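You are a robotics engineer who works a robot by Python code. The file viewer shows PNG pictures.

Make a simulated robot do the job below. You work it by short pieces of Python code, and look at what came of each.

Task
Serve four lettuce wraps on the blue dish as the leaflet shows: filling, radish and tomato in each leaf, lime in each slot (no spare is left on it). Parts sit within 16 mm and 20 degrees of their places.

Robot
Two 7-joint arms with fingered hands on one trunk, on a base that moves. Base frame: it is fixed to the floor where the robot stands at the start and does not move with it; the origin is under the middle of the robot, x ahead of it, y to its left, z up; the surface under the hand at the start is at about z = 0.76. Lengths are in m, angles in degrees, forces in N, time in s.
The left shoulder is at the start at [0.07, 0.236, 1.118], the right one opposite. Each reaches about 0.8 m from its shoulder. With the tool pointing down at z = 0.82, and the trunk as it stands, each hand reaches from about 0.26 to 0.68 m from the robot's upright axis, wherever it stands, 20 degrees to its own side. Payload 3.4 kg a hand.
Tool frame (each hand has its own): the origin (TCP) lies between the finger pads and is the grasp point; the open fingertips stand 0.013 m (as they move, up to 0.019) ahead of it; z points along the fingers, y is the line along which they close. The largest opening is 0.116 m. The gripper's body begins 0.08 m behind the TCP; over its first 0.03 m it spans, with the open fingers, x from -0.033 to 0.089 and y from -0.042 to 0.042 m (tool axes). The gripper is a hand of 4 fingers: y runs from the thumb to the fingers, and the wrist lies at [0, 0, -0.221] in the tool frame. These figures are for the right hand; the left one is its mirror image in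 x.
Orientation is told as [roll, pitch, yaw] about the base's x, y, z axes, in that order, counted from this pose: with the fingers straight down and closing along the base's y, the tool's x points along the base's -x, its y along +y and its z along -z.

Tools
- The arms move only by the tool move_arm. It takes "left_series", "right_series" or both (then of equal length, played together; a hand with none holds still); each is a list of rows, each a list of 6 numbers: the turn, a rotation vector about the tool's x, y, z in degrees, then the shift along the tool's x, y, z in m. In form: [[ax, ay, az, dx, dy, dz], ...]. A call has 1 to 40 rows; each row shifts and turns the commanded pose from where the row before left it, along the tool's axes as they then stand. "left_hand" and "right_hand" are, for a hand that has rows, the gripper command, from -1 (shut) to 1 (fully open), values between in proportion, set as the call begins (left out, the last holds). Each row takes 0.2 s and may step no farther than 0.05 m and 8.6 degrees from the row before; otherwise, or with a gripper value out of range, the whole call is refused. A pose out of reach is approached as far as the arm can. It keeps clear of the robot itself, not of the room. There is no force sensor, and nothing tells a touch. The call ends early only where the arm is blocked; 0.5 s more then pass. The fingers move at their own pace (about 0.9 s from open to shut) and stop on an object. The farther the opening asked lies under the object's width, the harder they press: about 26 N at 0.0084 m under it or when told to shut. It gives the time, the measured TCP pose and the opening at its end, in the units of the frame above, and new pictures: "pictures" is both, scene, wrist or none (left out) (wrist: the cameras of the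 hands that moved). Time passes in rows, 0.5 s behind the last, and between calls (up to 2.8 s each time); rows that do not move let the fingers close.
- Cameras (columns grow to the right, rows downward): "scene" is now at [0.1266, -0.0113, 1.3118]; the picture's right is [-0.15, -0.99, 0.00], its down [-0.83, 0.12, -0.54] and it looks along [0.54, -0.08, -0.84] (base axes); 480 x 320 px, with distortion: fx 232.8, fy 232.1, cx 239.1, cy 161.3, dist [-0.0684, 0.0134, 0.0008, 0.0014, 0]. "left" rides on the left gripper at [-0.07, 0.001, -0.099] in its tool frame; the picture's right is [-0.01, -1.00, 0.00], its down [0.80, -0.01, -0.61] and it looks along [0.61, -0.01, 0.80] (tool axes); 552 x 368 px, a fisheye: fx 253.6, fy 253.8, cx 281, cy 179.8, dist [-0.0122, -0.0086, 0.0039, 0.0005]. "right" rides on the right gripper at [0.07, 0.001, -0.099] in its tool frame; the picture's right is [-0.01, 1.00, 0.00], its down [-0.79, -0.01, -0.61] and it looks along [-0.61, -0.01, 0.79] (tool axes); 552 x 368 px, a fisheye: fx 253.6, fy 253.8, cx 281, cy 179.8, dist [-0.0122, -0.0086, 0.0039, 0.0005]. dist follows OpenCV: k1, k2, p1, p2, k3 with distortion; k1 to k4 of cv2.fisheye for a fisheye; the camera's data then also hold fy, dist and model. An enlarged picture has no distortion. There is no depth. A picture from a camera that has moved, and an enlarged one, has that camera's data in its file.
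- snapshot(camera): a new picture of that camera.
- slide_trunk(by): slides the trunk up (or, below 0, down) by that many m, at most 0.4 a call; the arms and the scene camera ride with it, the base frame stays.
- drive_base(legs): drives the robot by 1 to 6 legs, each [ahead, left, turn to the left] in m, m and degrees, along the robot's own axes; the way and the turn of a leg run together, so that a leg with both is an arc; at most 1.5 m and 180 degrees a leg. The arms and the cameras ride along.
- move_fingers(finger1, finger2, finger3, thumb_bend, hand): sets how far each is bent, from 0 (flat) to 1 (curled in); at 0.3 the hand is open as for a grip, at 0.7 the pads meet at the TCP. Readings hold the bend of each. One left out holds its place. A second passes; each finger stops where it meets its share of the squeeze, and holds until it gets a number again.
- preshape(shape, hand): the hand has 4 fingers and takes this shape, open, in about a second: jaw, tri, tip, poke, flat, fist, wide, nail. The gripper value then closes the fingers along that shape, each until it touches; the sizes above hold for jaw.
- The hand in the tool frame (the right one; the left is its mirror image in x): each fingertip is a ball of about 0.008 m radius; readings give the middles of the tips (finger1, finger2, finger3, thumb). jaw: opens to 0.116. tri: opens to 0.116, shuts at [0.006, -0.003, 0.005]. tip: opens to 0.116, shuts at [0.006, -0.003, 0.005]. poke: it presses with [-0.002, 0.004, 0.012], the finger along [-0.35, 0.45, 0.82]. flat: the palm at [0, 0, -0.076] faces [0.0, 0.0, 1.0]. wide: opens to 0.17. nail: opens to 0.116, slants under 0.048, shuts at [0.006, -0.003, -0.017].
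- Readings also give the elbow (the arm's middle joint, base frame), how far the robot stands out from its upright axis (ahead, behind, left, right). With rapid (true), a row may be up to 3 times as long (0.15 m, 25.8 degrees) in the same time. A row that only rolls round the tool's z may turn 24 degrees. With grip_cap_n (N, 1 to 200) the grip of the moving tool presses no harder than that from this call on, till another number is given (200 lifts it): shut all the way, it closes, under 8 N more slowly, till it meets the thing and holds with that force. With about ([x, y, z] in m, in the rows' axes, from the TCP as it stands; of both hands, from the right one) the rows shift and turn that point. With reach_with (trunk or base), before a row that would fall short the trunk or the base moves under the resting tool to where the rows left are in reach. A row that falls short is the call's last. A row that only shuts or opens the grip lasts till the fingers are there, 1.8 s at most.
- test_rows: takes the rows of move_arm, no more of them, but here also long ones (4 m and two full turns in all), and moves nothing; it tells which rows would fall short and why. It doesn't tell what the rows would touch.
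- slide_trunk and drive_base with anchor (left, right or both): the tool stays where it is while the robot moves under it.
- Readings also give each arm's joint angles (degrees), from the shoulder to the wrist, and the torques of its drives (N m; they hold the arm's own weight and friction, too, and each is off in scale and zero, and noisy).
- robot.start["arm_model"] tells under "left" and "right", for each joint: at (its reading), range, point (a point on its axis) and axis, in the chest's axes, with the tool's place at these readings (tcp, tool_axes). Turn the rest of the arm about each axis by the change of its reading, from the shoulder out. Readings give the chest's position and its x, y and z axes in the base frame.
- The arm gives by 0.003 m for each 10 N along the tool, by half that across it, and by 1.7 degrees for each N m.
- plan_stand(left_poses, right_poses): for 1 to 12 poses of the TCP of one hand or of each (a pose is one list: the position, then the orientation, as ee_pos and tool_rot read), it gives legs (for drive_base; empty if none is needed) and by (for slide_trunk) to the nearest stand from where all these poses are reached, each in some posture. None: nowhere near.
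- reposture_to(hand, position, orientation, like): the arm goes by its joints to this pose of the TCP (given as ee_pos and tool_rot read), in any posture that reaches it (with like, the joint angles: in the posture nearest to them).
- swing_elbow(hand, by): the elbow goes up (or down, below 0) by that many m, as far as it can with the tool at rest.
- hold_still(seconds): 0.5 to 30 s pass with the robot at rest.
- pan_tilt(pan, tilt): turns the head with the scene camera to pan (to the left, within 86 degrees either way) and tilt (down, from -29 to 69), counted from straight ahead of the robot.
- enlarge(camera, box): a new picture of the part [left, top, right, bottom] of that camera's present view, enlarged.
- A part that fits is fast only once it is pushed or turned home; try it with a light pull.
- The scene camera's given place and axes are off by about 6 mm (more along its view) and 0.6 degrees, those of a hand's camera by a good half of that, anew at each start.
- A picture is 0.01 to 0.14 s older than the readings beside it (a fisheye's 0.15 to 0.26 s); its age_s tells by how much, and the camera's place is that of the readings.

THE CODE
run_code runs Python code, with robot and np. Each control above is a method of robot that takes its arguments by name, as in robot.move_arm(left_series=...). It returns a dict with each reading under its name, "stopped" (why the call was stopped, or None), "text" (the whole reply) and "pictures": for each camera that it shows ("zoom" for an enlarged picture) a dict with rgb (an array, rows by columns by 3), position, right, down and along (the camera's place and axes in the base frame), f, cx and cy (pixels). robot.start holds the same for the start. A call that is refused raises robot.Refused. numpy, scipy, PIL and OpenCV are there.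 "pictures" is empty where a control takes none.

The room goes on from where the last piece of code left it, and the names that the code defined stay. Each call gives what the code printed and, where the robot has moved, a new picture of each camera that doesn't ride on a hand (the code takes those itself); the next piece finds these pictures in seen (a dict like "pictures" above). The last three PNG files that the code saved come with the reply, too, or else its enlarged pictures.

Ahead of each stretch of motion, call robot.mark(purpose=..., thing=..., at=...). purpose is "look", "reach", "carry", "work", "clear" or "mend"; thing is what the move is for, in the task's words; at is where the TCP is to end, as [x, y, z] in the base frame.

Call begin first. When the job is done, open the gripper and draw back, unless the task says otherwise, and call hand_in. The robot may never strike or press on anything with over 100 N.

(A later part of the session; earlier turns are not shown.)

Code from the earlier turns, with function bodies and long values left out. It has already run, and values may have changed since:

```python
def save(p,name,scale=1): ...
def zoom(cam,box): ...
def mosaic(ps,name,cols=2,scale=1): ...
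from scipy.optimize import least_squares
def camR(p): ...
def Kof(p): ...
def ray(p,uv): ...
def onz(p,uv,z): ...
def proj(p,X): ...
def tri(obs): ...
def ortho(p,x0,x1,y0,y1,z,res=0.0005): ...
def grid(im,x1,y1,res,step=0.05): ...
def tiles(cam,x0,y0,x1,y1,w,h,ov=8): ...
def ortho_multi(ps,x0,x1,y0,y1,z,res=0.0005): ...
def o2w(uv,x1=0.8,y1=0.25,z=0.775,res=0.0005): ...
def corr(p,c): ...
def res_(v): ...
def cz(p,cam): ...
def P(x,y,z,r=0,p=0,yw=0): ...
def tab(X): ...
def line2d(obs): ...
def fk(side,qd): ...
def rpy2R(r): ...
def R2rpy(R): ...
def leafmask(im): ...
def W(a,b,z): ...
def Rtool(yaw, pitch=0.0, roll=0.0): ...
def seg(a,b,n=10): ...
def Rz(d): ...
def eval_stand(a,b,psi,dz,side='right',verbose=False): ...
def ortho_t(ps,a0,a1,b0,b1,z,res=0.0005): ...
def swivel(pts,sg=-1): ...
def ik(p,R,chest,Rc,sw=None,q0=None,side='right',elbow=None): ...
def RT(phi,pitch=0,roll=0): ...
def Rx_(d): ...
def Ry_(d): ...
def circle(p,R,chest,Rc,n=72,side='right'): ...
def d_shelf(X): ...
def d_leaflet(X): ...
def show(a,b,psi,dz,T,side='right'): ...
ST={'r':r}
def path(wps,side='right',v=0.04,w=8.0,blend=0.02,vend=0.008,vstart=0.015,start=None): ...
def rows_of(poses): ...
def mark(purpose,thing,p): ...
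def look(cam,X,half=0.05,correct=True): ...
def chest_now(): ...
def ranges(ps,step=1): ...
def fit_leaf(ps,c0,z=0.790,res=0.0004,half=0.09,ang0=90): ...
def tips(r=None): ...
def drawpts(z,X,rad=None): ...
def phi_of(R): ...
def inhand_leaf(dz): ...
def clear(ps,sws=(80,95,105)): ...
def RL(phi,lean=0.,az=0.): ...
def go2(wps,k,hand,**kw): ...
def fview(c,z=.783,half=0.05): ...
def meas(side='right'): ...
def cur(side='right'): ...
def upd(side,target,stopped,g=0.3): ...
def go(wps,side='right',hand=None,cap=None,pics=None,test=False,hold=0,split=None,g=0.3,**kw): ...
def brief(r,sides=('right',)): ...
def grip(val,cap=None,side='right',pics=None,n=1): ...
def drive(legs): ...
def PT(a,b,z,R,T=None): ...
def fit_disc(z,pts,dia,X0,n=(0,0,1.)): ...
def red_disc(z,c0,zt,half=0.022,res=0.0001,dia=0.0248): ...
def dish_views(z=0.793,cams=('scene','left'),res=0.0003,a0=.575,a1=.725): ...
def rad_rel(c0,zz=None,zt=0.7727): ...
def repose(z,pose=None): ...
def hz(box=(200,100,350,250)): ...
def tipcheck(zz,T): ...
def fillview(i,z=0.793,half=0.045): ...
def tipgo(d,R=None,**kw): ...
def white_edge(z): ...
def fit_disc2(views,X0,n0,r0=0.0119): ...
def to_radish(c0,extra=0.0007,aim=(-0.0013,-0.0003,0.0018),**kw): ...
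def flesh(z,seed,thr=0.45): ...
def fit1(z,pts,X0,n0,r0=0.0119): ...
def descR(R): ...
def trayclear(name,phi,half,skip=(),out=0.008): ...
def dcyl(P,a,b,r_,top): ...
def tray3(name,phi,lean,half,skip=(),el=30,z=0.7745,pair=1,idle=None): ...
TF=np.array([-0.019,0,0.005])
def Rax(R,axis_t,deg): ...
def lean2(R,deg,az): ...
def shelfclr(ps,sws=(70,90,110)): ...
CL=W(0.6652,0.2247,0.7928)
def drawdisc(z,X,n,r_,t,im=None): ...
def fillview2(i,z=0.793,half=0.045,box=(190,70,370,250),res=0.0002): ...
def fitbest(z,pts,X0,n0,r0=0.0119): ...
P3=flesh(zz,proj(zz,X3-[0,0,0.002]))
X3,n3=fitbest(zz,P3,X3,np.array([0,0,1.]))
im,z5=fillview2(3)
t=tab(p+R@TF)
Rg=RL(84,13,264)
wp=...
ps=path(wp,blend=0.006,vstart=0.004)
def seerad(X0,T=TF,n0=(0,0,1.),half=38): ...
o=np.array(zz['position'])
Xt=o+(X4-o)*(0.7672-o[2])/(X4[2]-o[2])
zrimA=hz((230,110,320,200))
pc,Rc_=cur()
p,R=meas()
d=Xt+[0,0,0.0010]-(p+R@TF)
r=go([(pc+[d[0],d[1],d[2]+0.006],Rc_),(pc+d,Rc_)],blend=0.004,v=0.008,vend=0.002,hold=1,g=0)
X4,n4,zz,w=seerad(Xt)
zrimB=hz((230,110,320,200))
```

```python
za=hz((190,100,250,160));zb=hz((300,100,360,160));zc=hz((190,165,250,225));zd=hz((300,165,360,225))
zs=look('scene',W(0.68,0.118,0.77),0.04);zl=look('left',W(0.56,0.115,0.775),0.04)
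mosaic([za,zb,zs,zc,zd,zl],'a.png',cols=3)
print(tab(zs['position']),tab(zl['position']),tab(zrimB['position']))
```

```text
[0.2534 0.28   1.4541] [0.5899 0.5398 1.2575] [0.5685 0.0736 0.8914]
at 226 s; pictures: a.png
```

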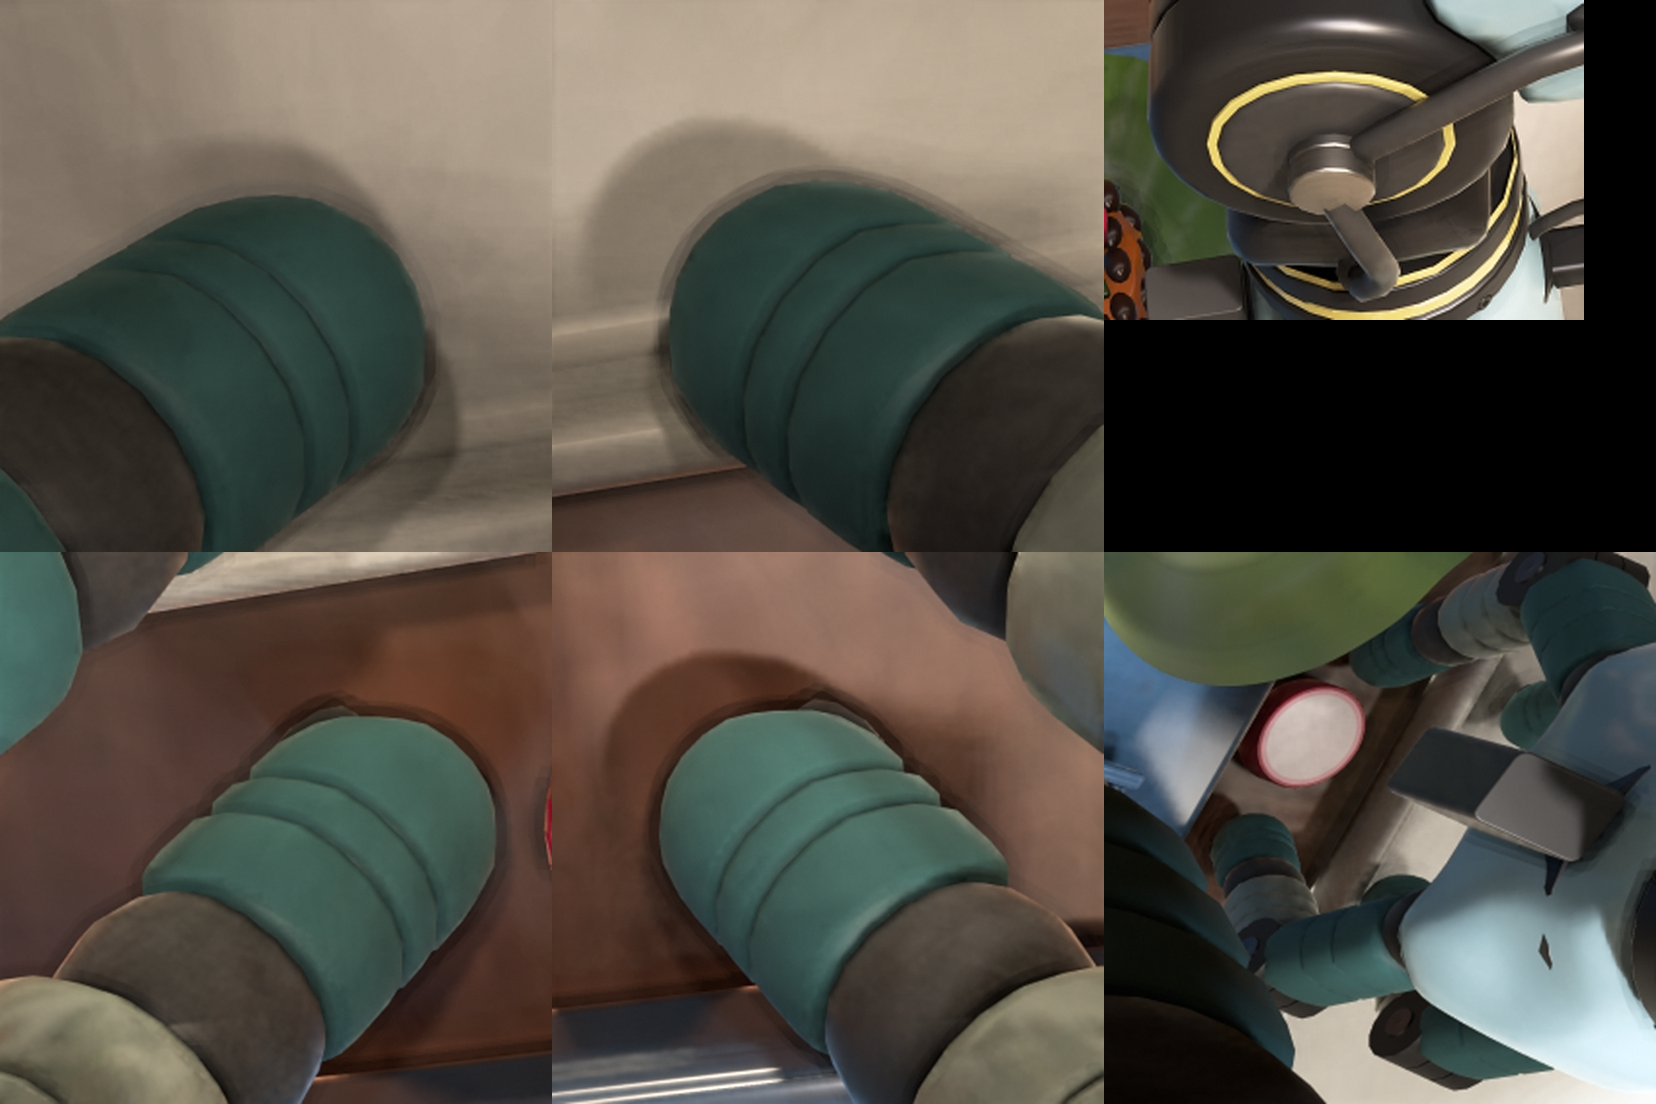

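```python
zl=look('left',W(0.575,0.125,0.77),0.03)
Pl=flesh(zl,proj(zl,X4));Xl,nl=fitbest(zl,Pl,X4,np.array([0,0,1.]))
Xt2,e=tri([(zl,proj(zl,Xl)),(zz,proj(zz,X4))]);print(tab(Xt2),e)
ims=[grid(ortho_t([z],0.555,0.605,0.095,0.155,0.7674,0.0001),0.605,0.155,0.0001,0.01) for z in (zl,zrimB)]
mosaic(ims,'a.png')
```

```text
centre [0.5788 0.1505 0.784 ] tilt 0.5 az 78.7
[0.5795 0.1381 0.7691] [array([ 2.7, -3.6]), array([12.8, -0.6])]
at 226 s; pictures: a.png
```

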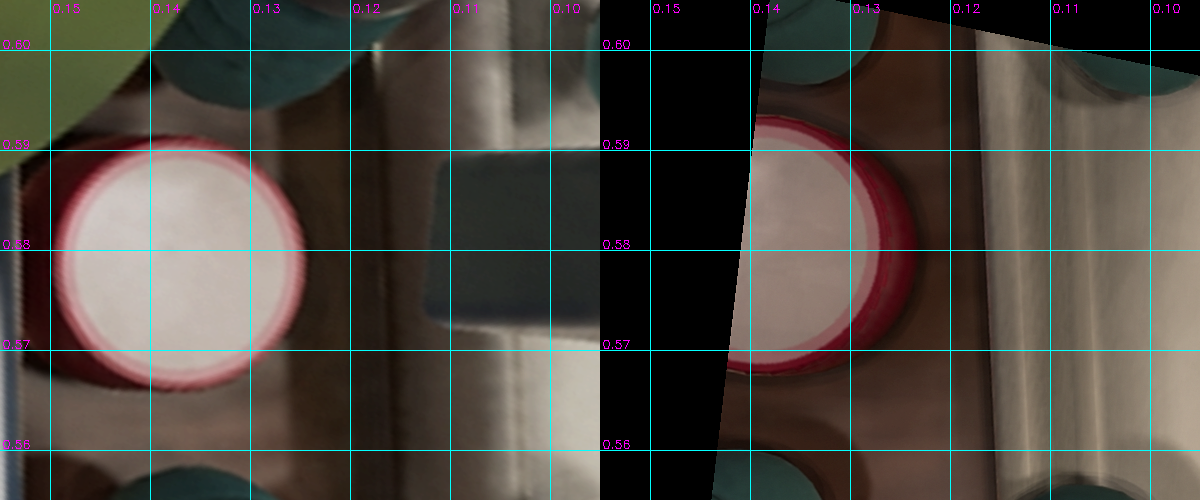

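```python
Rg=RL(88,19.5,268)
r=go([(W(0.5806,0.1378,0.7715)-Rg@TF,Rg),(W(0.5806,0.1378,0.7683)-Rg@TF,Rg)],blend=0.0,v=0.006,w=4,vstart=0.004,vend=0.002,hold=1,g=0)
print(r['right_fingertips'],r['right_joint torques'])
X4,n4,zz,w=seerad(X4)
mosaic([w,hz((190,140,360,240)),look('left',X4,0.06)],'a.png',cols=3);print(tab(tips()).round(4))
```

```text
4 rows; err mm [-2.8  0.5  2. ] deg [ 0.1 -0.  -0. ] swivel 111
  t 226.6  right [0.5772 0.1221 0.7814] gap 0.0366 q [75.6, 39.8, -123.4, 94.7, -111.3, 68.7, 84.6] elbow [ 0.518 -0.02   1.196]
[[0.0189, 0.0276, 0.005], [-0.0187, 0.0261, 0.0049], [-0.0183, -0.0255, 0.0052], [0.0187, -0.0258, 0.0042]] [10.26, 0.87, 3.47, 0.24, -0.06, 0.27, -0.03]
centre [0.5787 0.1381 0.7676] tilt 0.5 az 103.9
top rel tips: table [ 1.  -0.2 -2.8] tool [-0.7 -1.   2.7] n tool [ 0.324  0.003 -0.946]
[[0.5489 0.1035 0.783 ]
 [0.5517 0.139  0.7706]
 [0.6032 0.1367 0.7704]
 [0.6023 0.1021 0.7836]]
at 227 s; pictures: scene, a.png
```

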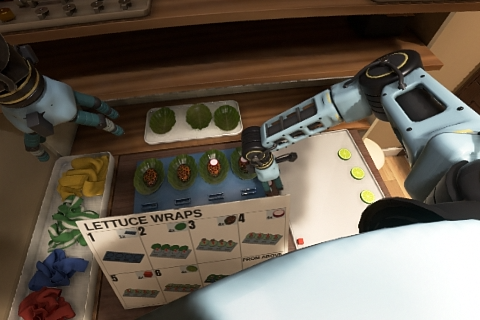

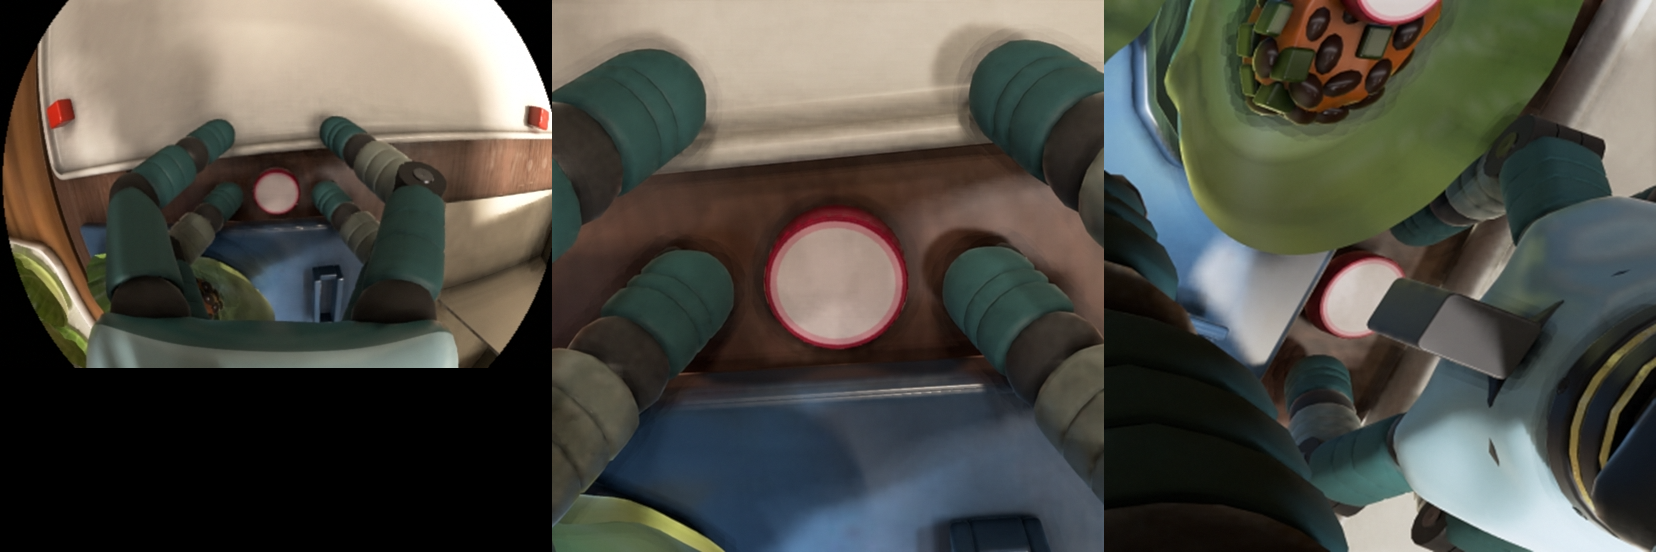

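```python
pc,Rc_=cur()
r=go([(pc+W(0.0005,0,-0.002),Rc_)],hold=1,g=0)
print(r['right_fingertips'],r['right_joint torques'])
X4,n4,zz,w=seerad(X4)
mosaic([hz((190,140,360,240)),hz((190,165,250,225)),hz((300,165,360,225))],'a.png',cols=3);print(tab(tips()).round(4))
```

```text
2 rows; err mm [-0.4  0.7  2.8] deg [0.4 0.1 0. ] swivel 111
  t 227.5  right [0.5801 0.1223 0.7802] gap 0.0375 q [75.5, 39.8, -123.3, 94.1, -111.0, 68.4, 83.9] elbow [ 0.518 -0.02   1.196]
[[0.0193, 0.0259, 0.0051], [-0.0194, 0.0277, 0.0037], [-0.0188, -0.0259, 0.0034], [0.0187, -0.0258, 0.0042]] [9.66, 1.64, 3.1, 0.11, -0.4, -0.32, 0.09]
centre [0.5804 0.1386 0.7672] tilt 0.2 az 148.5
top rel tips: table [-0.2 -0.  -2.1] tool [-0.6  0.2  2. ] n tool [ 0.325  0.007 -0.946]
[[0.5535 0.1033 0.7818]
 [0.553  0.1403 0.7704]
 [0.6065 0.138  0.7708]
 [0.6052 0.1024 0.7823]]
at 228 s; pictures: scene, a.png
```

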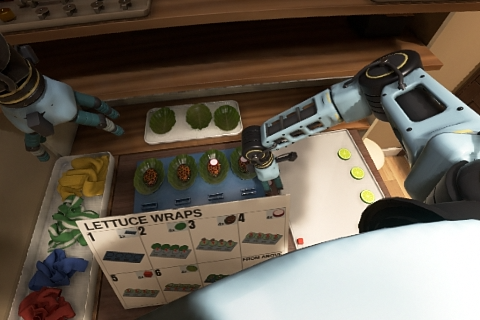

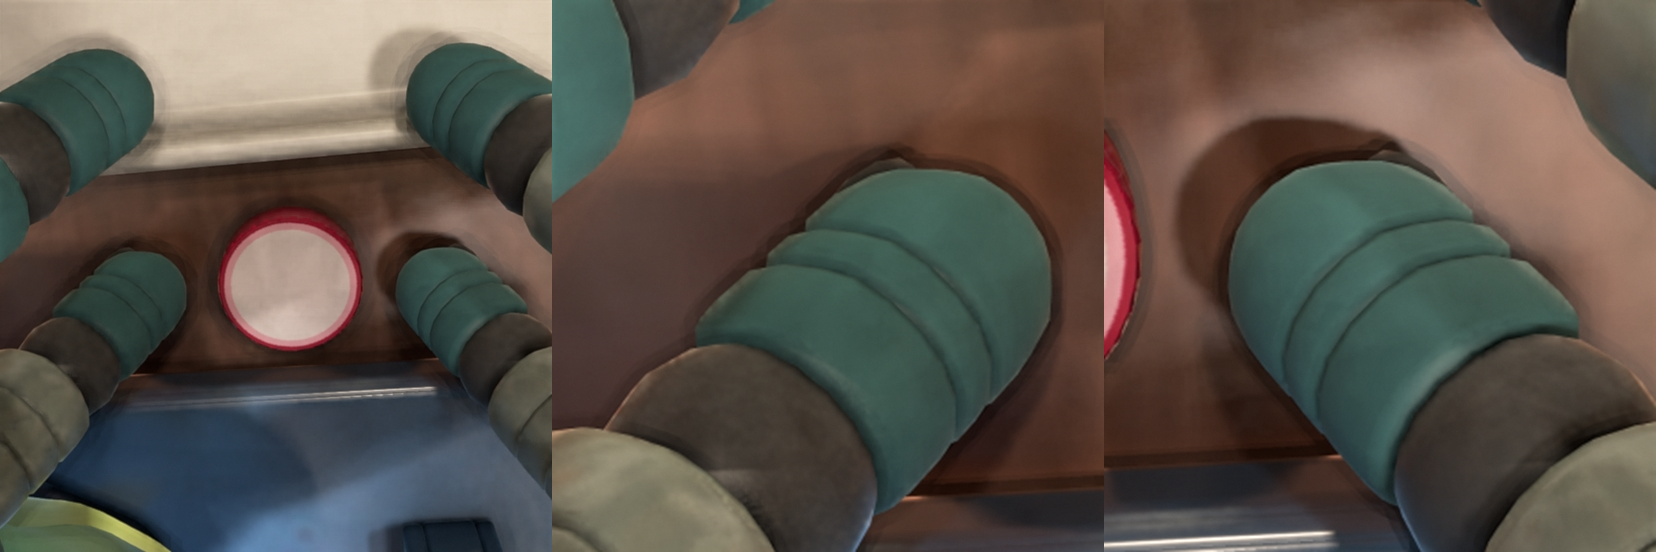

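```python
pc,Rc_=cur()
r=go([(pc+W(0,0,0.0012),Rc_)],hand=-0.66,cap=1.5,hold=4,g=0)
print(r['right_fingertips'],r['right_joint torques'])
X4,n4,zz,w=seerad(X4)
mosaic([hz((190,140,360,240)),zz],'a.png',cols=2);print(tab(tips()).round(4))
```

```text
5 rows; err mm [1.1 1.5 3.1] deg [ 0.3 -0.5 -0.1] swivel 111
  t 229.1  right [0.5816 0.1231 0.7817] gap 0.0196 q [75.6, 39.9, -123.4, 94.6, -111.6, 68.5, 84.7] elbow [ 0.518 -0.024  1.194]
[[0.0185, 0.0166, 0.0034], [-0.0196, 0.018, 0.0049], [-0.0193, -0.021, 0.0054], [0.0188, -0.0175, 0.0059]] [8.11, 1.28, 2.52, 1.06, 0.41, 0.0, -0.08]
centre [0.5844 0.1392 0.7681] tilt 0.4 az -156.9
top rel tips: table [ 2.1 -0.2 -2.7] tool [-0.8 -2.1  2.6] n tool [ 0.33  -0.001 -0.944]
[[0.5643 0.1052 0.7844]
 [0.5643 0.1407 0.7705]
 [0.6033 0.1388 0.7705]
 [0.5983 0.1028 0.7824]]
at 229 s; pictures: scene, a.png
```

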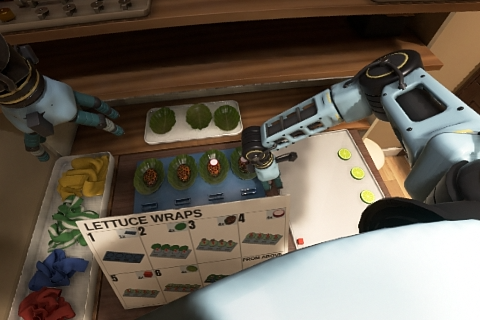

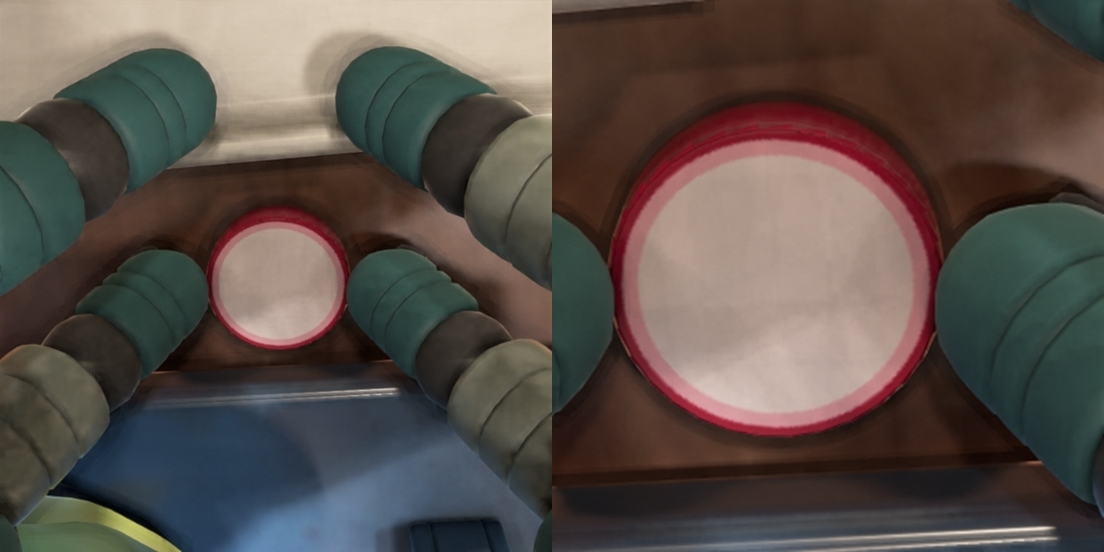

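```python
T_=TF+[0,-0.0015,0]
def PF(a,b,z,R,T=None): return (W(a,b,z)-R@(TF if T is None else T),R)
wp=[PF(0.583,0.135,0.789,RL(74,14,254),T_),PF(0.583,0.112,0.790,RL(54,5,234),T_),PF(0.583,0.112,0.7768,RL(48,0,228),T_)]
ps=path(wp,v=0.016,w=8.4,blend=0.005,vstart=0.014,vend=0.005)
for p,R in ps: print(tab(p+R@T_).round(4))
mark('mend','radish, seat it deeper in the pinch',wp[-1][0])
r=go(wp,v=0.016,w=8.4,blend=0.005,vstart=0.014,vend=0.005,cap=1,hold=1,g=0)
print(r['right_fingertips'],r['right_joint torques'])
p,R=meas()
mosaic([hz((190,140,360,240)),look('left',p+R@TF,0.05)],'a.png',cols=2);print(tab(tips()).round(4))
X4,n4,zz,w=seerad(p+R@TF+[0,0,0.002])
```

```text
[0.5826 0.1377 0.7675]
[0.5828 0.1364 0.7793]
[0.583  0.1334 0.789 ]
[0.5831 0.1249 0.7894]
[0.5831 0.116  0.7898]
[0.583  0.112  0.7838]
[0.583  0.112  0.7768]
7 rows; err mm [-0.3  0.2  0.7] deg [0.3 0.1 0. ] swivel 110
  t 230.9  right [0.5689 0.0991 0.7825] gap 0.0201 q [70.9, 61.3, -117.1, 105.1, -114.9, 51.4, 112.9] elbow [ 0.467 -0.11   1.204]
[[0.0193, 0.0176, 0.0052], [-0.0196, 0.018, 0.0049], [-0.0188, -0.0184, 0.0043], [0.0188, -0.0175, 0.0059]] [9.46, 2.39, 4.44, 1.7, 0.01, 0.1, 0.04]
[[0.5429 0.0965 0.7774]
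 [0.5686 0.1257 0.7777]
 [0.5951 0.1008 0.7781]
 [0.5693 0.0734 0.7765]]
centre [0.5291 0.0406 0.8811] tilt 0.0 az -85.2
top rel tips: table [-52.5 -72.6 103.5] tool [  88.9   -9.  -103.7] n tool [-0.001  0.005 -1.   ]
at 231 s; pictures: scene, a.png
```

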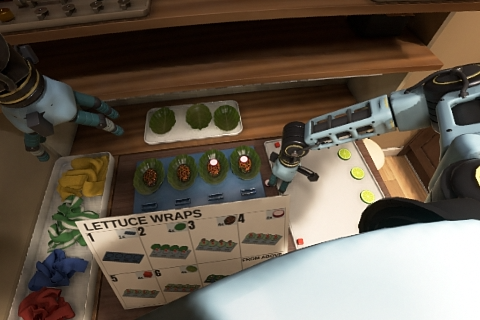

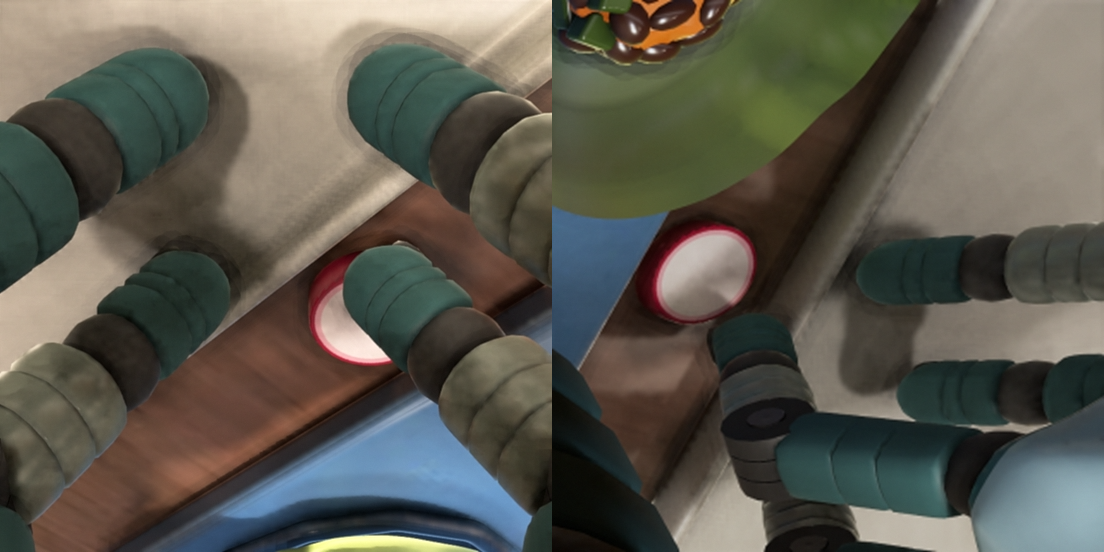

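```python
zl=look('left',W(0.59,0.135,0.767),0.03);s_=zl['rgb'].astype(float)
Pl=flesh(zl,proj(zl,W(0.592,0.136,0.7672)));Q=tab(onz(zl,Pl,0.7672));c=least_squares(lambda x:np.linalg.norm(Q[:,:2]-x[:2],axis=1)-x[2],[0.59,0.135,0.012],loss='soft_l1',f_scale=0.0003).x;print(c)
cT=c[:2]+[0.001,0.002]
TN2=np.array([-0.019,0,-0.0165])
Rg=RL(83,9,263)
mark('mend','radish on the table',W(cT[0],cT[1],0.769)-Rg@TN2)
R1_=RL(72,6,252)
r=go([PF(0.584,0.112,0.790,RL(52,2,232)),PF(0.586,0.118,0.803,R1_)],blend=0.004,v=0.02)
r=robot.preshape(shape='nail',hand='right');ST['r']=r
pc,Rc_=cur()
r=go([(pc,Rc_),(pc,Rc_)][:0]+[PF(cT[0]-0.002,cT[1]-0.008,0.815,RL(78,8,258),TN2),PF(cT[0],cT[1]-0.002,0.790,Rg,TN2)],blend=0.004,hand=-0.42,cap=200,v=0.005,w=3,vstart=0.002,vend=0.004,hold=1)
print(r['right_fingertips'])
X4,n4,zz,w=seerad(W(cT[0],cT[1],0.7672),T=TN2)
mosaic([w,zz,look('left',X4,0.08)],'a.png',cols=3);print(tab(tips()).round(4))
```

```text
[0.6178 0.1496 0.0298]
4 rows; err mm [-1.8 -0.5 -0.5] deg [ 0.2  0.1 -0.2] swivel 109
  t 232.2  right [0.5785 0.1    0.8095] gap 0.0201 q [76.9, 58.1, -118.6, 105.1, -110.3, 60.3, 89.4] elbow [ 0.481 -0.099  1.218]
15 rows; err mm [-0.6 -0.3 -0.1] deg [-0.1 -0.2  0.1] swivel 110
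  t 236.6  right [0.6156 0.1281 0.7766] gap 0.0325 q [72.8, 44.6, -117.6, 89.2, -107.9, 59.7, 77.7] elbow [ 0.507 -0.04   1.191]
[[0.0186, 0.0242, -0.0178], [-0.0188, 0.0246, -0.0185], [-0.0189, -0.024, -0.0177], [0.0189, -0.0238, -0.0164]]
centre [0.6047 0.0624 0.8851] tilt 0.0 az -123.4
top rel tips: table [-13.4 -86.9  95.2] tool [101.7   2.6 -80.3] n tool [ 0.156 -0.003 -0.988]
[[0.5897 0.1155 0.797 ]
 [0.5937 0.1524 0.7918]
 [0.642  0.1465 0.7912]
 [0.6373 0.1093 0.7958]]
at 237 s; pictures: scene, a.png
```

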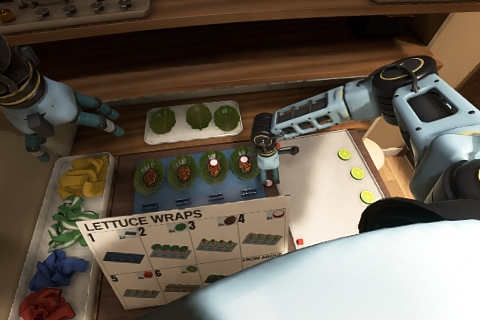

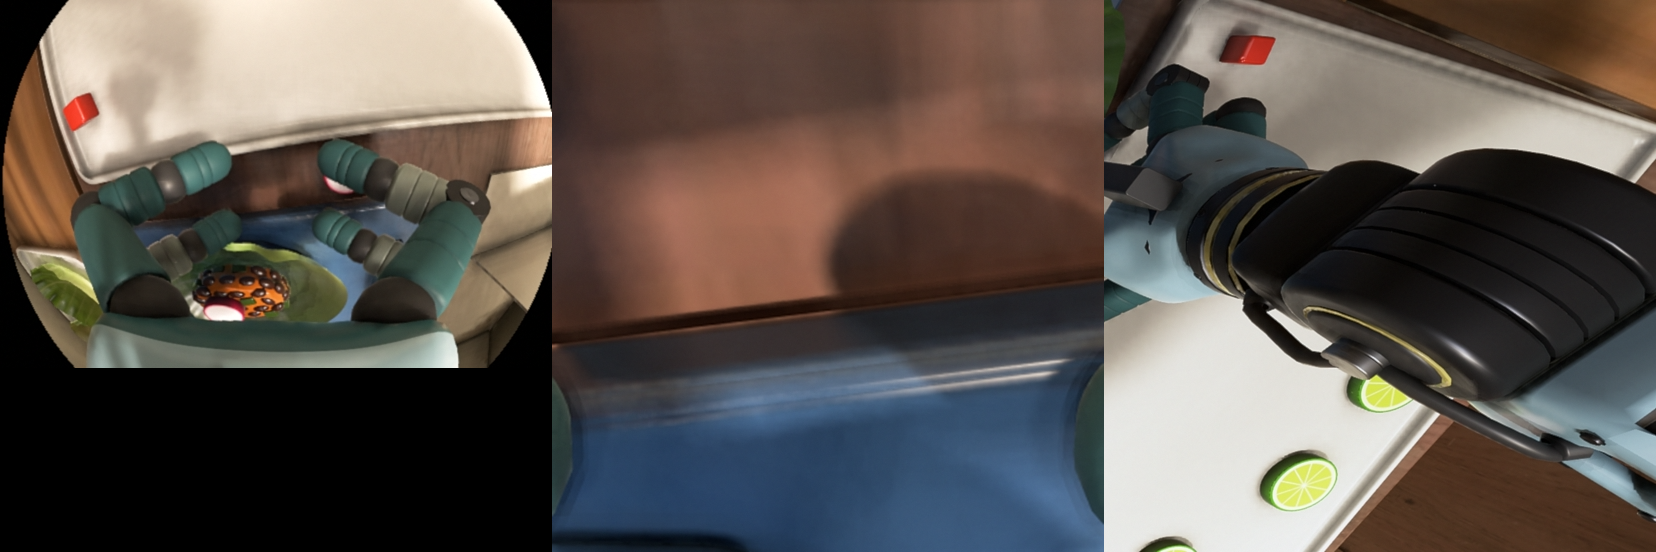

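```python
zs=look('scene',W(0.63,0.18,0.79),0.07)
zr=hz((310,140,380,210))
im=grid(ortho_t([zs],0.56,0.73,0.11,0.27,0.797,0.0003),0.73,0.27,0.0003,0.02)
im2=grid(ortho_t([zr],0.555,0.615,0.11,0.17,0.7672,0.00012),0.615,0.17,0.00012,0.01)
mosaic([im,im2,hz((180,200,360,330))],'a.png',cols=3)
z6=look('scene',W(0.659,0.203,0.803),0.025);P=flesh(z6,proj(z6,W(0.657,0.20,0.803)));print(tab(onz(z6,P.mean(0),0.803)));X6,n6=fitbest(z6,P,W(0.659,0.203,0.803),np.array([0,0,1.]))
```

```text
[0.6564 0.2013 0.803 ]
centre [0.6596 0.2022 0.7971] tilt 1.4 az 70.6
at 237 s; pictures: a.png
```

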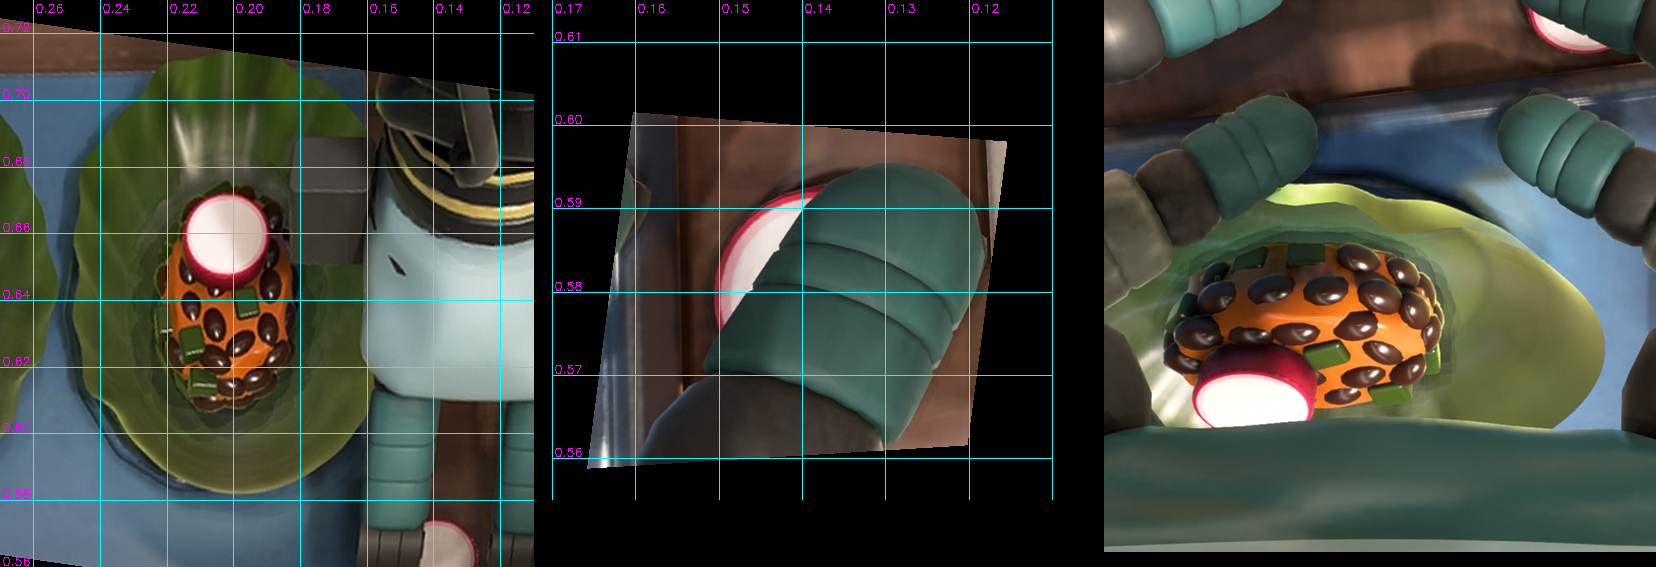

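```python
Rg=RL(88,16,268)
pc,Rc_=cur();t=tab(pc+Rc_@TN2)
r=go([PF(t[0]-0.004,t[1]-0.009,t[2]+0.001,Rc_,TN2),PF(0.585,0.136,0.788,RL(86,14,266),TN2),PF(0.580,0.1365,0.779,Rg,TN2)],blend=0.004,v=0.015,vstart=0.006,vend=0.004,hold=1,g=0)
print(r['right_fingertips'],r['right_joint torques'])
X4,n4,zz,w=seerad(W(0.580,0.1377,0.7672),T=TN2)
mosaic([w,zz,look('scene',X4,0.08)],'a.png',cols=3);print(tab(tips()).round(4))
```

```text
6 rows; err mm [-0.   0.7 -0.9] deg [ 0.2  0.2 -0.3] swivel 111
  t 237.9  right [0.5792 0.1144 0.7675] gap 0.0325 q [73.5, 42.9, -122.6, 94.5, -112.9, 64.2, 82.6] elbow [ 0.508 -0.038  1.187]
[[0.0186, 0.0242, -0.0178], [-0.0188, 0.0246, -0.0185], [-0.0189, -0.024, -0.0177], [0.0189, -0.0238, -0.0164]] [10.35, 0.65, 3.94, 1.0, 0.08, 0.31, -0.05]
centre [0.5791 0.1373 0.7645] tilt 0.6 az 97.9
top rel tips: table [ -1.    0.2 -13.7] tool [-3.9  0.9 13.2] n tool [ 0.263  0.005 -0.965]
[[0.5545 0.1023 0.7898]
 [0.5555 0.1384 0.7803]
 [0.6041 0.1364 0.7793]
 [0.6025 0.0997 0.7883]]
at 238 s; pictures: scene, a.png
```

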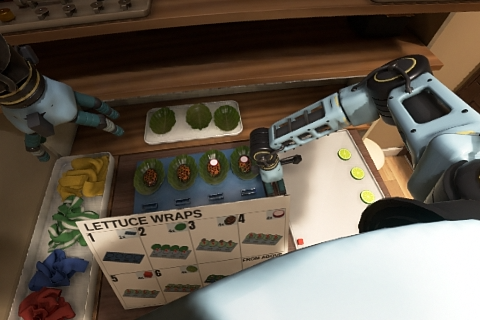

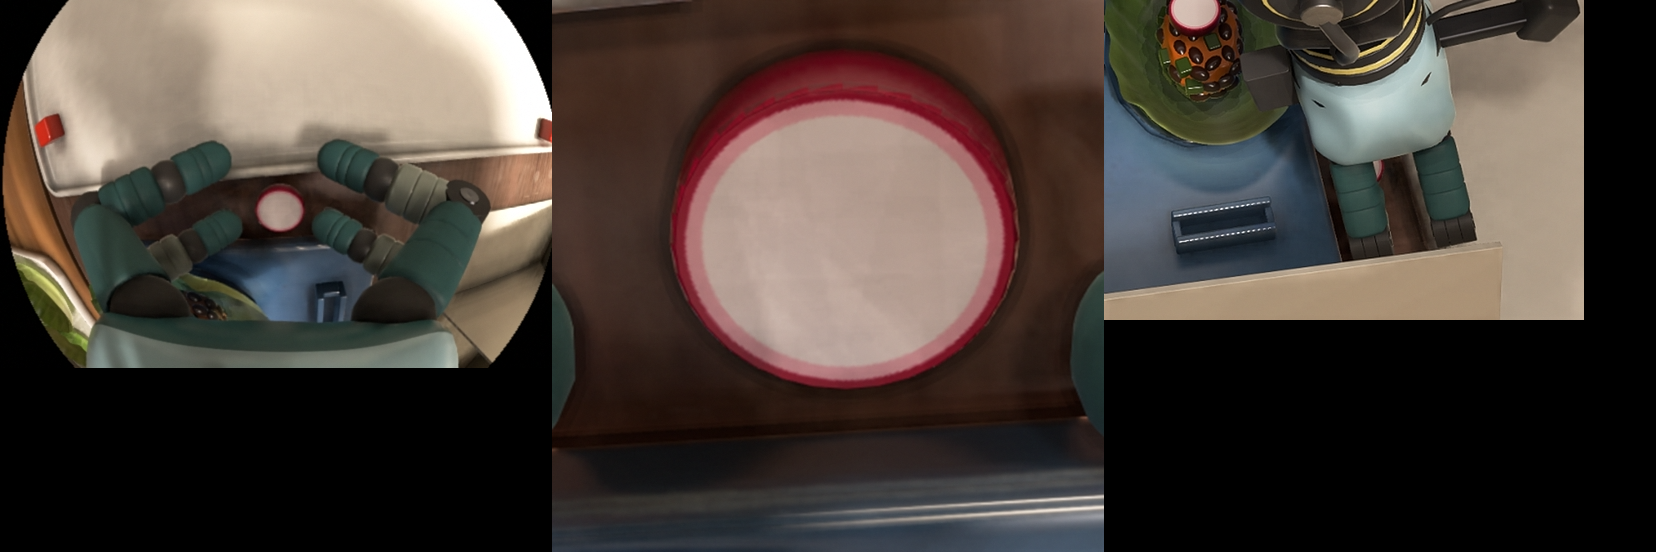

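```python
TN2=np.array([-0.019,0,-0.0177])
o=np.array(zz['position']);Xt=o+(X4-o)*(0.7666-o[2])/(X4[2]-o[2]);print(tab(Xt))
pc,Rc_=cur();p,R=meas();d=Xt+[0,0,0.0020]-(p+R@TN2);print(tab(d))
assert np.abs(d[:2]).max()<0.004 and -0.014<d[2]<0
r=go([(pc+[d[0],d[1],d[2]+0.005],Rc_),(pc+d-[0,0,0.0005],Rc_)],blend=0.003,v=0.006,vend=0.002,hold=1,g=0)
print(r['right_fingertips'],r['right_joint torques'])
X4,n4,zz,w=seerad(Xt,T=TN2)
mosaic([hz((190,140,360,260)),hz((190,190,250,250)),hz((300,190,360,250))],'a.png',cols=3);print(tab(tips()).round(4))
```

```text
[0.5791 0.1362 0.7666]
[-0.0011 -0.0013 -0.0108]
4 rows; err mm [-1.1  3.   0.6] deg [ 0.4 -0.1 -0.2] swivel 112
  t 239.2  right [0.5771 0.1155 0.7577] gap 0.0322 q [72.1, 42.2, -122.7, 93.0, -113.5, 63.0, 82.8] elbow [ 0.509 -0.038  1.185]
[[0.0186, 0.0242, -0.0178], [-0.019, 0.0235, -0.0183], [-0.0186, -0.024, -0.0182], [0.0189, -0.0238, -0.0164]] [9.73, 1.65, 3.51, 1.43, 0.18, 0.04, -0.02]
centre [0.5798 0.1382 0.7671] tilt 0.6 az -171.4
top rel tips: table [ 1.9 -0.3 -2.5] tool [-0.5 -1.9  2.5] n tool [ 0.271  0.01  -0.963]
[[0.5524 0.1033 0.7798]
 [0.5545 0.1396 0.7702]
 [0.6019 0.1373 0.7702]
 [0.6003 0.1008 0.7786]]
at 239 s; pictures: scene, a.png
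```

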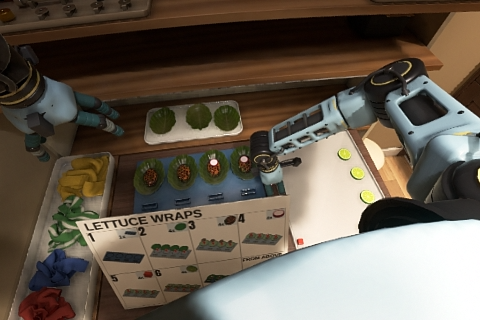

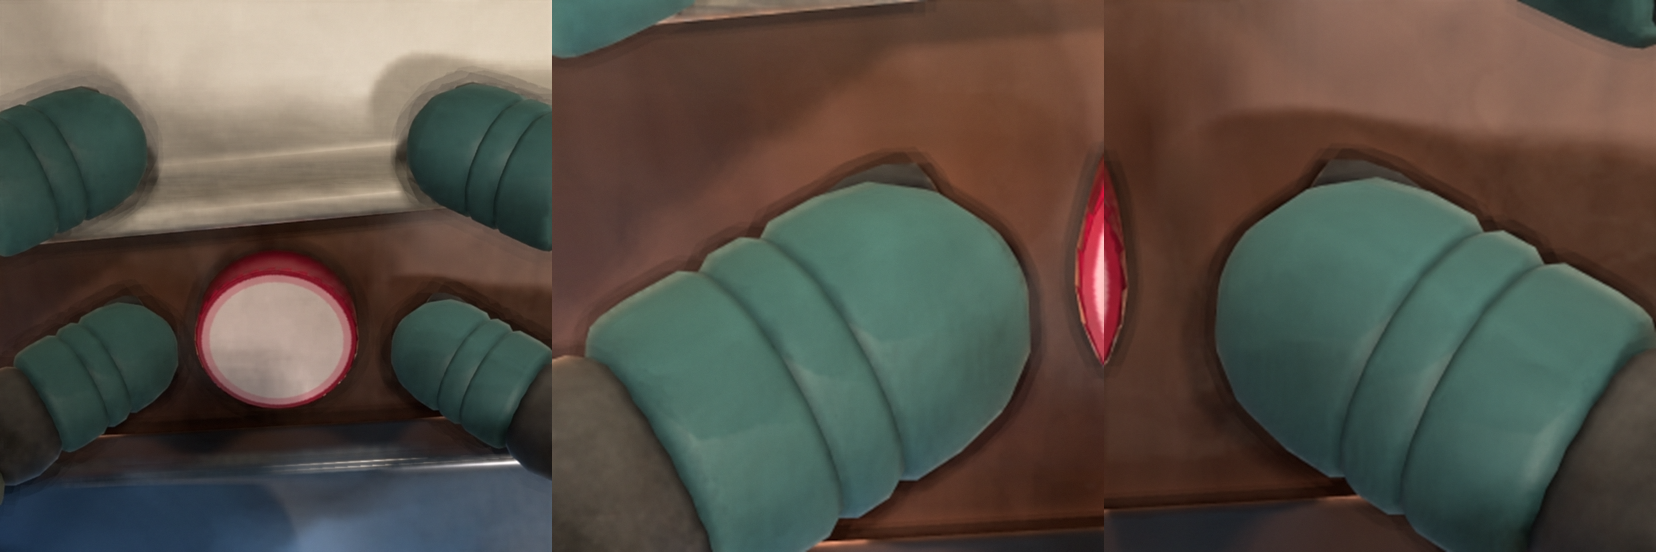

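```python
r=grip(-0.67,cap=1.5,n=4)
print(r['right_joint torques'])
X4,n4,zz,w=seerad(X4,T=TN2)
mosaic([hz((190,140,360,260)),zz],'a.png',cols=2);print(tab(tips()).round(4))
```

```text
t 240.6  right [0.577  0.1155 0.7574] gap 0.0223 q [72.1, 42.1, -122.7, 93.0, -113.5, 63.0, 82.8] elbow [ 0.511 -0.032  1.187]
   tips [[0.0186, 0.0186, -0.0181], [-0.0191, 0.0187, -0.0183], [-0.0191, -0.0199, -0.018], [0.0185, -0.0184, -0.0174]]
[9.82, 0.8, 3.47, 1.14, 0.08, 0.2, 0.0]
centre [0.5787 0.1386 0.7665] tilt 0.8 az -150.5
top rel tips: table [ 0.8  0.1 -2.9] tool [-0.9 -0.8  2.7] n tool [ 0.276  0.014 -0.961]
[[0.5579 0.1031 0.7799]
 [0.5592 0.1395 0.7699]
 [0.5978 0.1379 0.7696]
 [0.5949 0.1016 0.7791]]
at 241 s; pictures: scene, a.png
```

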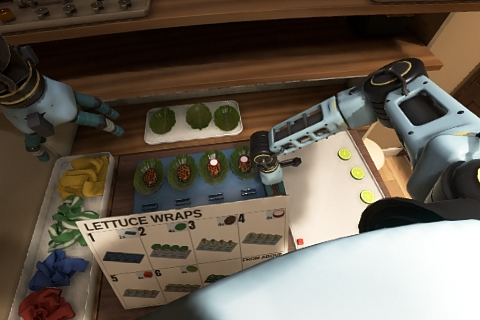

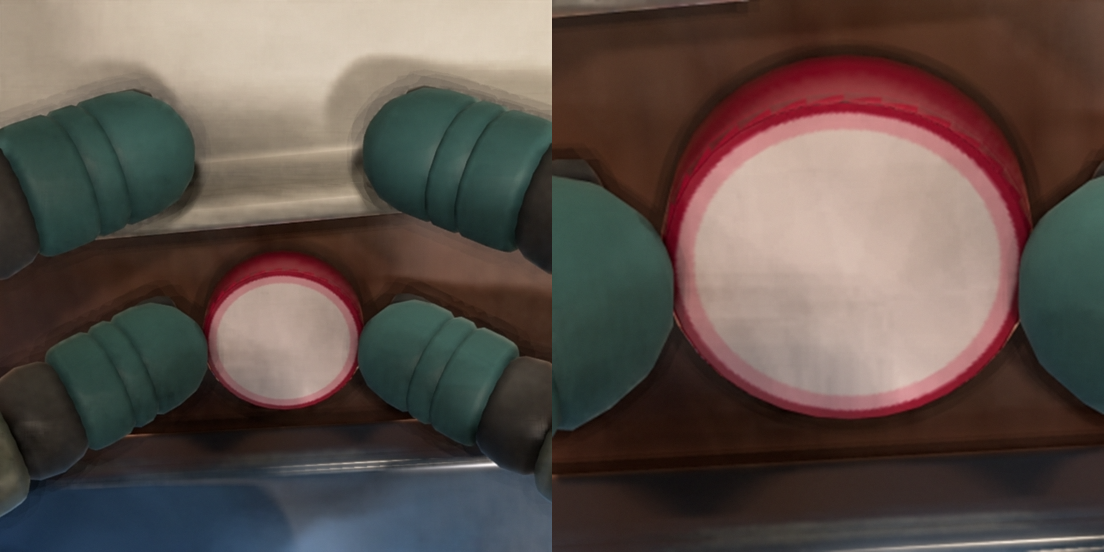

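```python
def rows_go(poses,hand=None,cap=None,hold=0,g=0,**kw):
    ps=[cur()]+poses;rows=rows_of(ps)+[[0.]*6]*hold;a=dict(right_series=rows,**kw)
    if hand is not None: a['right_hand']=float(hand)
    if cap is not None: a['grip_cap_n']=cap
    r=robot.move_arm(**a);ST['r']=r;p,R=meas();upd('right',ps[-1],r['stopped'],g)
    print(len(rows),'rows; err mm',(tab(p-ps[-1][0])*1000).round(1));brief(r);return r
pc,Rc_=cur();t=tab(pc+Rc_@TN2);print(t)
def Q(a,b,z,phi,l): return PF(a,b,z,RL(phi,l,phi+180),TN2)
poses=[Q(t[0],t[1],t[2]+0.0025,88,16),Q(t[0],t[1]-0.0005,t[2]+0.0075,87,16),Q(t[0],0.133,0.784,79,16),Q(t[0],0.126,0.789,71,16),Q(t[0],0.118,0.7895,63,15),Q(t[0],0.1125,0.787,55,14),Q(t[0],0.1115,0.782,48,11),Q(t[0],0.1115,0.7785,45,6),Q(t[0],0.1115,0.7765,45,3)]
print(np.round([np.linalg.norm(x[:3]) for x in rows_of([cur()]+poses)],1))
mark('mend','radish, seat it deeper in the pinch',poses[-1][0])
r=rows_go(poses,cap=1.2,hold=1)
print(r['right_fingertips'],r['right_joint torques'])
p,R=meas()
mosaic([hz((190,140,360,260)),look('left',p+R@TN2,0.05)],'a.png',cols=2);print(tab(tips()).round(4))
X4,n4,zz,w=seerad(p+R@TN2+[0,0,0.002],T=TN2)
```

```text
[0.5787 0.1362 0.769 ]
[0.1 1.  8.  8.  8.1 8.1 7.6 5.8 3. ]
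10 rows; err mm [-0.3 -1.9 -0.6]
  t 243.2  right [0.5644 0.0956 0.7592] gap 0.0225 q [68.7, 57.1, -117.8, 99.8, -113.3, 51.2, 115.2] elbow [ 0.478 -0.098  1.191]
[[0.0186, 0.0186, -0.0181], [-0.0191, 0.0187, -0.0183], [-0.0194, -0.0191, -0.0187], [0.0185, -0.0184, -0.0174]] [8.45, 1.91, 4.2, 0.88, 0.17, 0.15, -0.01]
[[0.5387 0.0961 0.7782]
 [0.5652 0.1229 0.7765]
 [0.5922 0.0965 0.7769]
 [0.565  0.0701 0.7775]]
centre [0.5792 0.1097 0.7809] tilt 3.4 az -89.8
top rel tips: table [0.8 0.1 4.9] tool [-0.4 -0.5 -5. ] n tool [ 0.093 -0.042 -0.995]
at 243 s; pictures: scene, a.png
```

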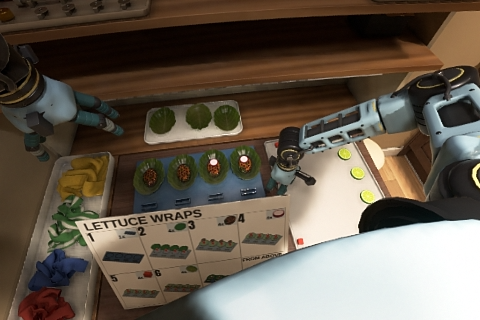

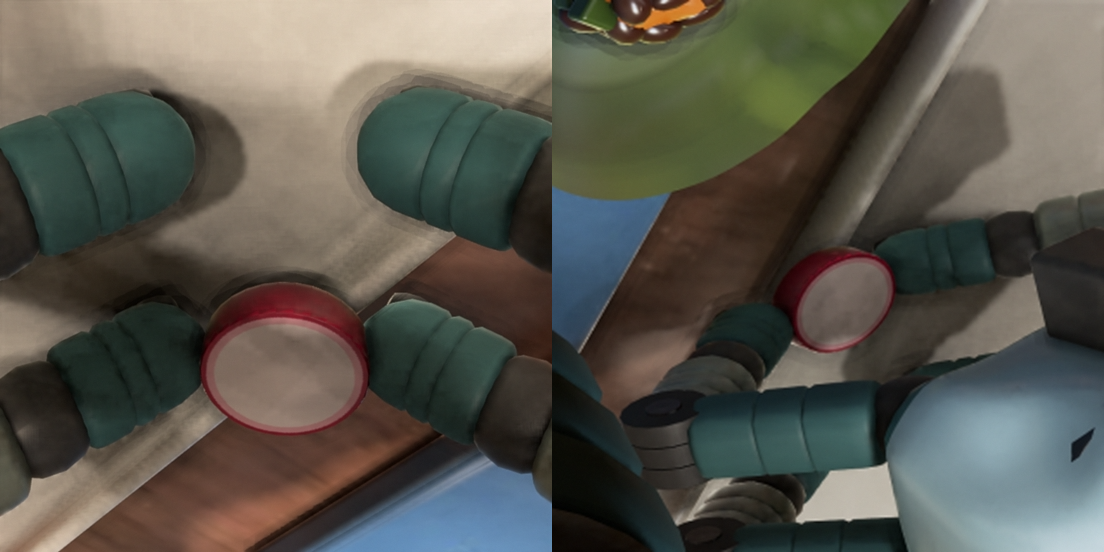

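```python
pc,Rc_=cur();t=tab(pc+Rc_@TN2)
wp=[Q(t[0],t[1],0.812,42,3),Q(0.605,0.19,0.824,28,-2),Q(0.635,0.37,0.824,6,-2),Q(0.656,0.407,0.815,3,1)]
ps=path(wp,blend=0.012,vstart=0.006,v=0.035);shelfclr(ps,sws=(85,105))
mark('carry','radish',Q(0.657,0.407,0.80,3,2)[0])
print(robot.test_rows(right_series=rows_of(ps+[Q(0.657,0.407,0.80,3,2)]))['text'][:100])
r=go(wp,blend=0.012,vstart=0.006,v=0.035,cap=1.2,hold=1)
p,R=meas();X4,n4,zz,w=seerad(p+R@TN2+[0,0,0.004],T=TN2)
im,z5=fillview2(1)
mosaic([z5,im,look('scene',W(0.65,0.407,0.80),0.06)],'a.png',cols=3);print(tab(tips()).round(4))
```

```text
sw 85 shelf 0.024 leaflet 0.064 qend [  64.   -2.  -97.   42. -103.   68.  150.] L 0.560
sw 105 shelf 0.024 leaflet 0.084 qend [  71.   -4. -115.   42.  -84.   61.  151.] L 0.560
every row is in reach
right fingertips at the last pose, as now bent (base frame): [[0.673, 0.327, 0
14 rows; err mm [ 0.2  0.6 -0.6] deg [ 0.2  0.1 -0.1] swivel 87
  t 247.4  right [0.6369 0.4066 0.797 ] gap 0.0225 q [64.9, -0.4, -98.7, 44.1, -101.6, 66.7, 151.8] elbow [0.495 0.164 1.146]
centre [0.6571 0.4071 0.8188] tilt 4.5 az -161.4
top rel tips: table [ 0.9 -0.4  4.4] tool [-0.8 -0.5 -4.5] n tool [ 0.095 -0.018 -0.995]
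[[0.6177 0.4242 0.8155]
 [0.6554 0.4262 0.815 ]
 [0.6567 0.3874 0.8144]
 [0.6197 0.3872 0.8147]]
at 247 s; pictures: scene, a.png
```

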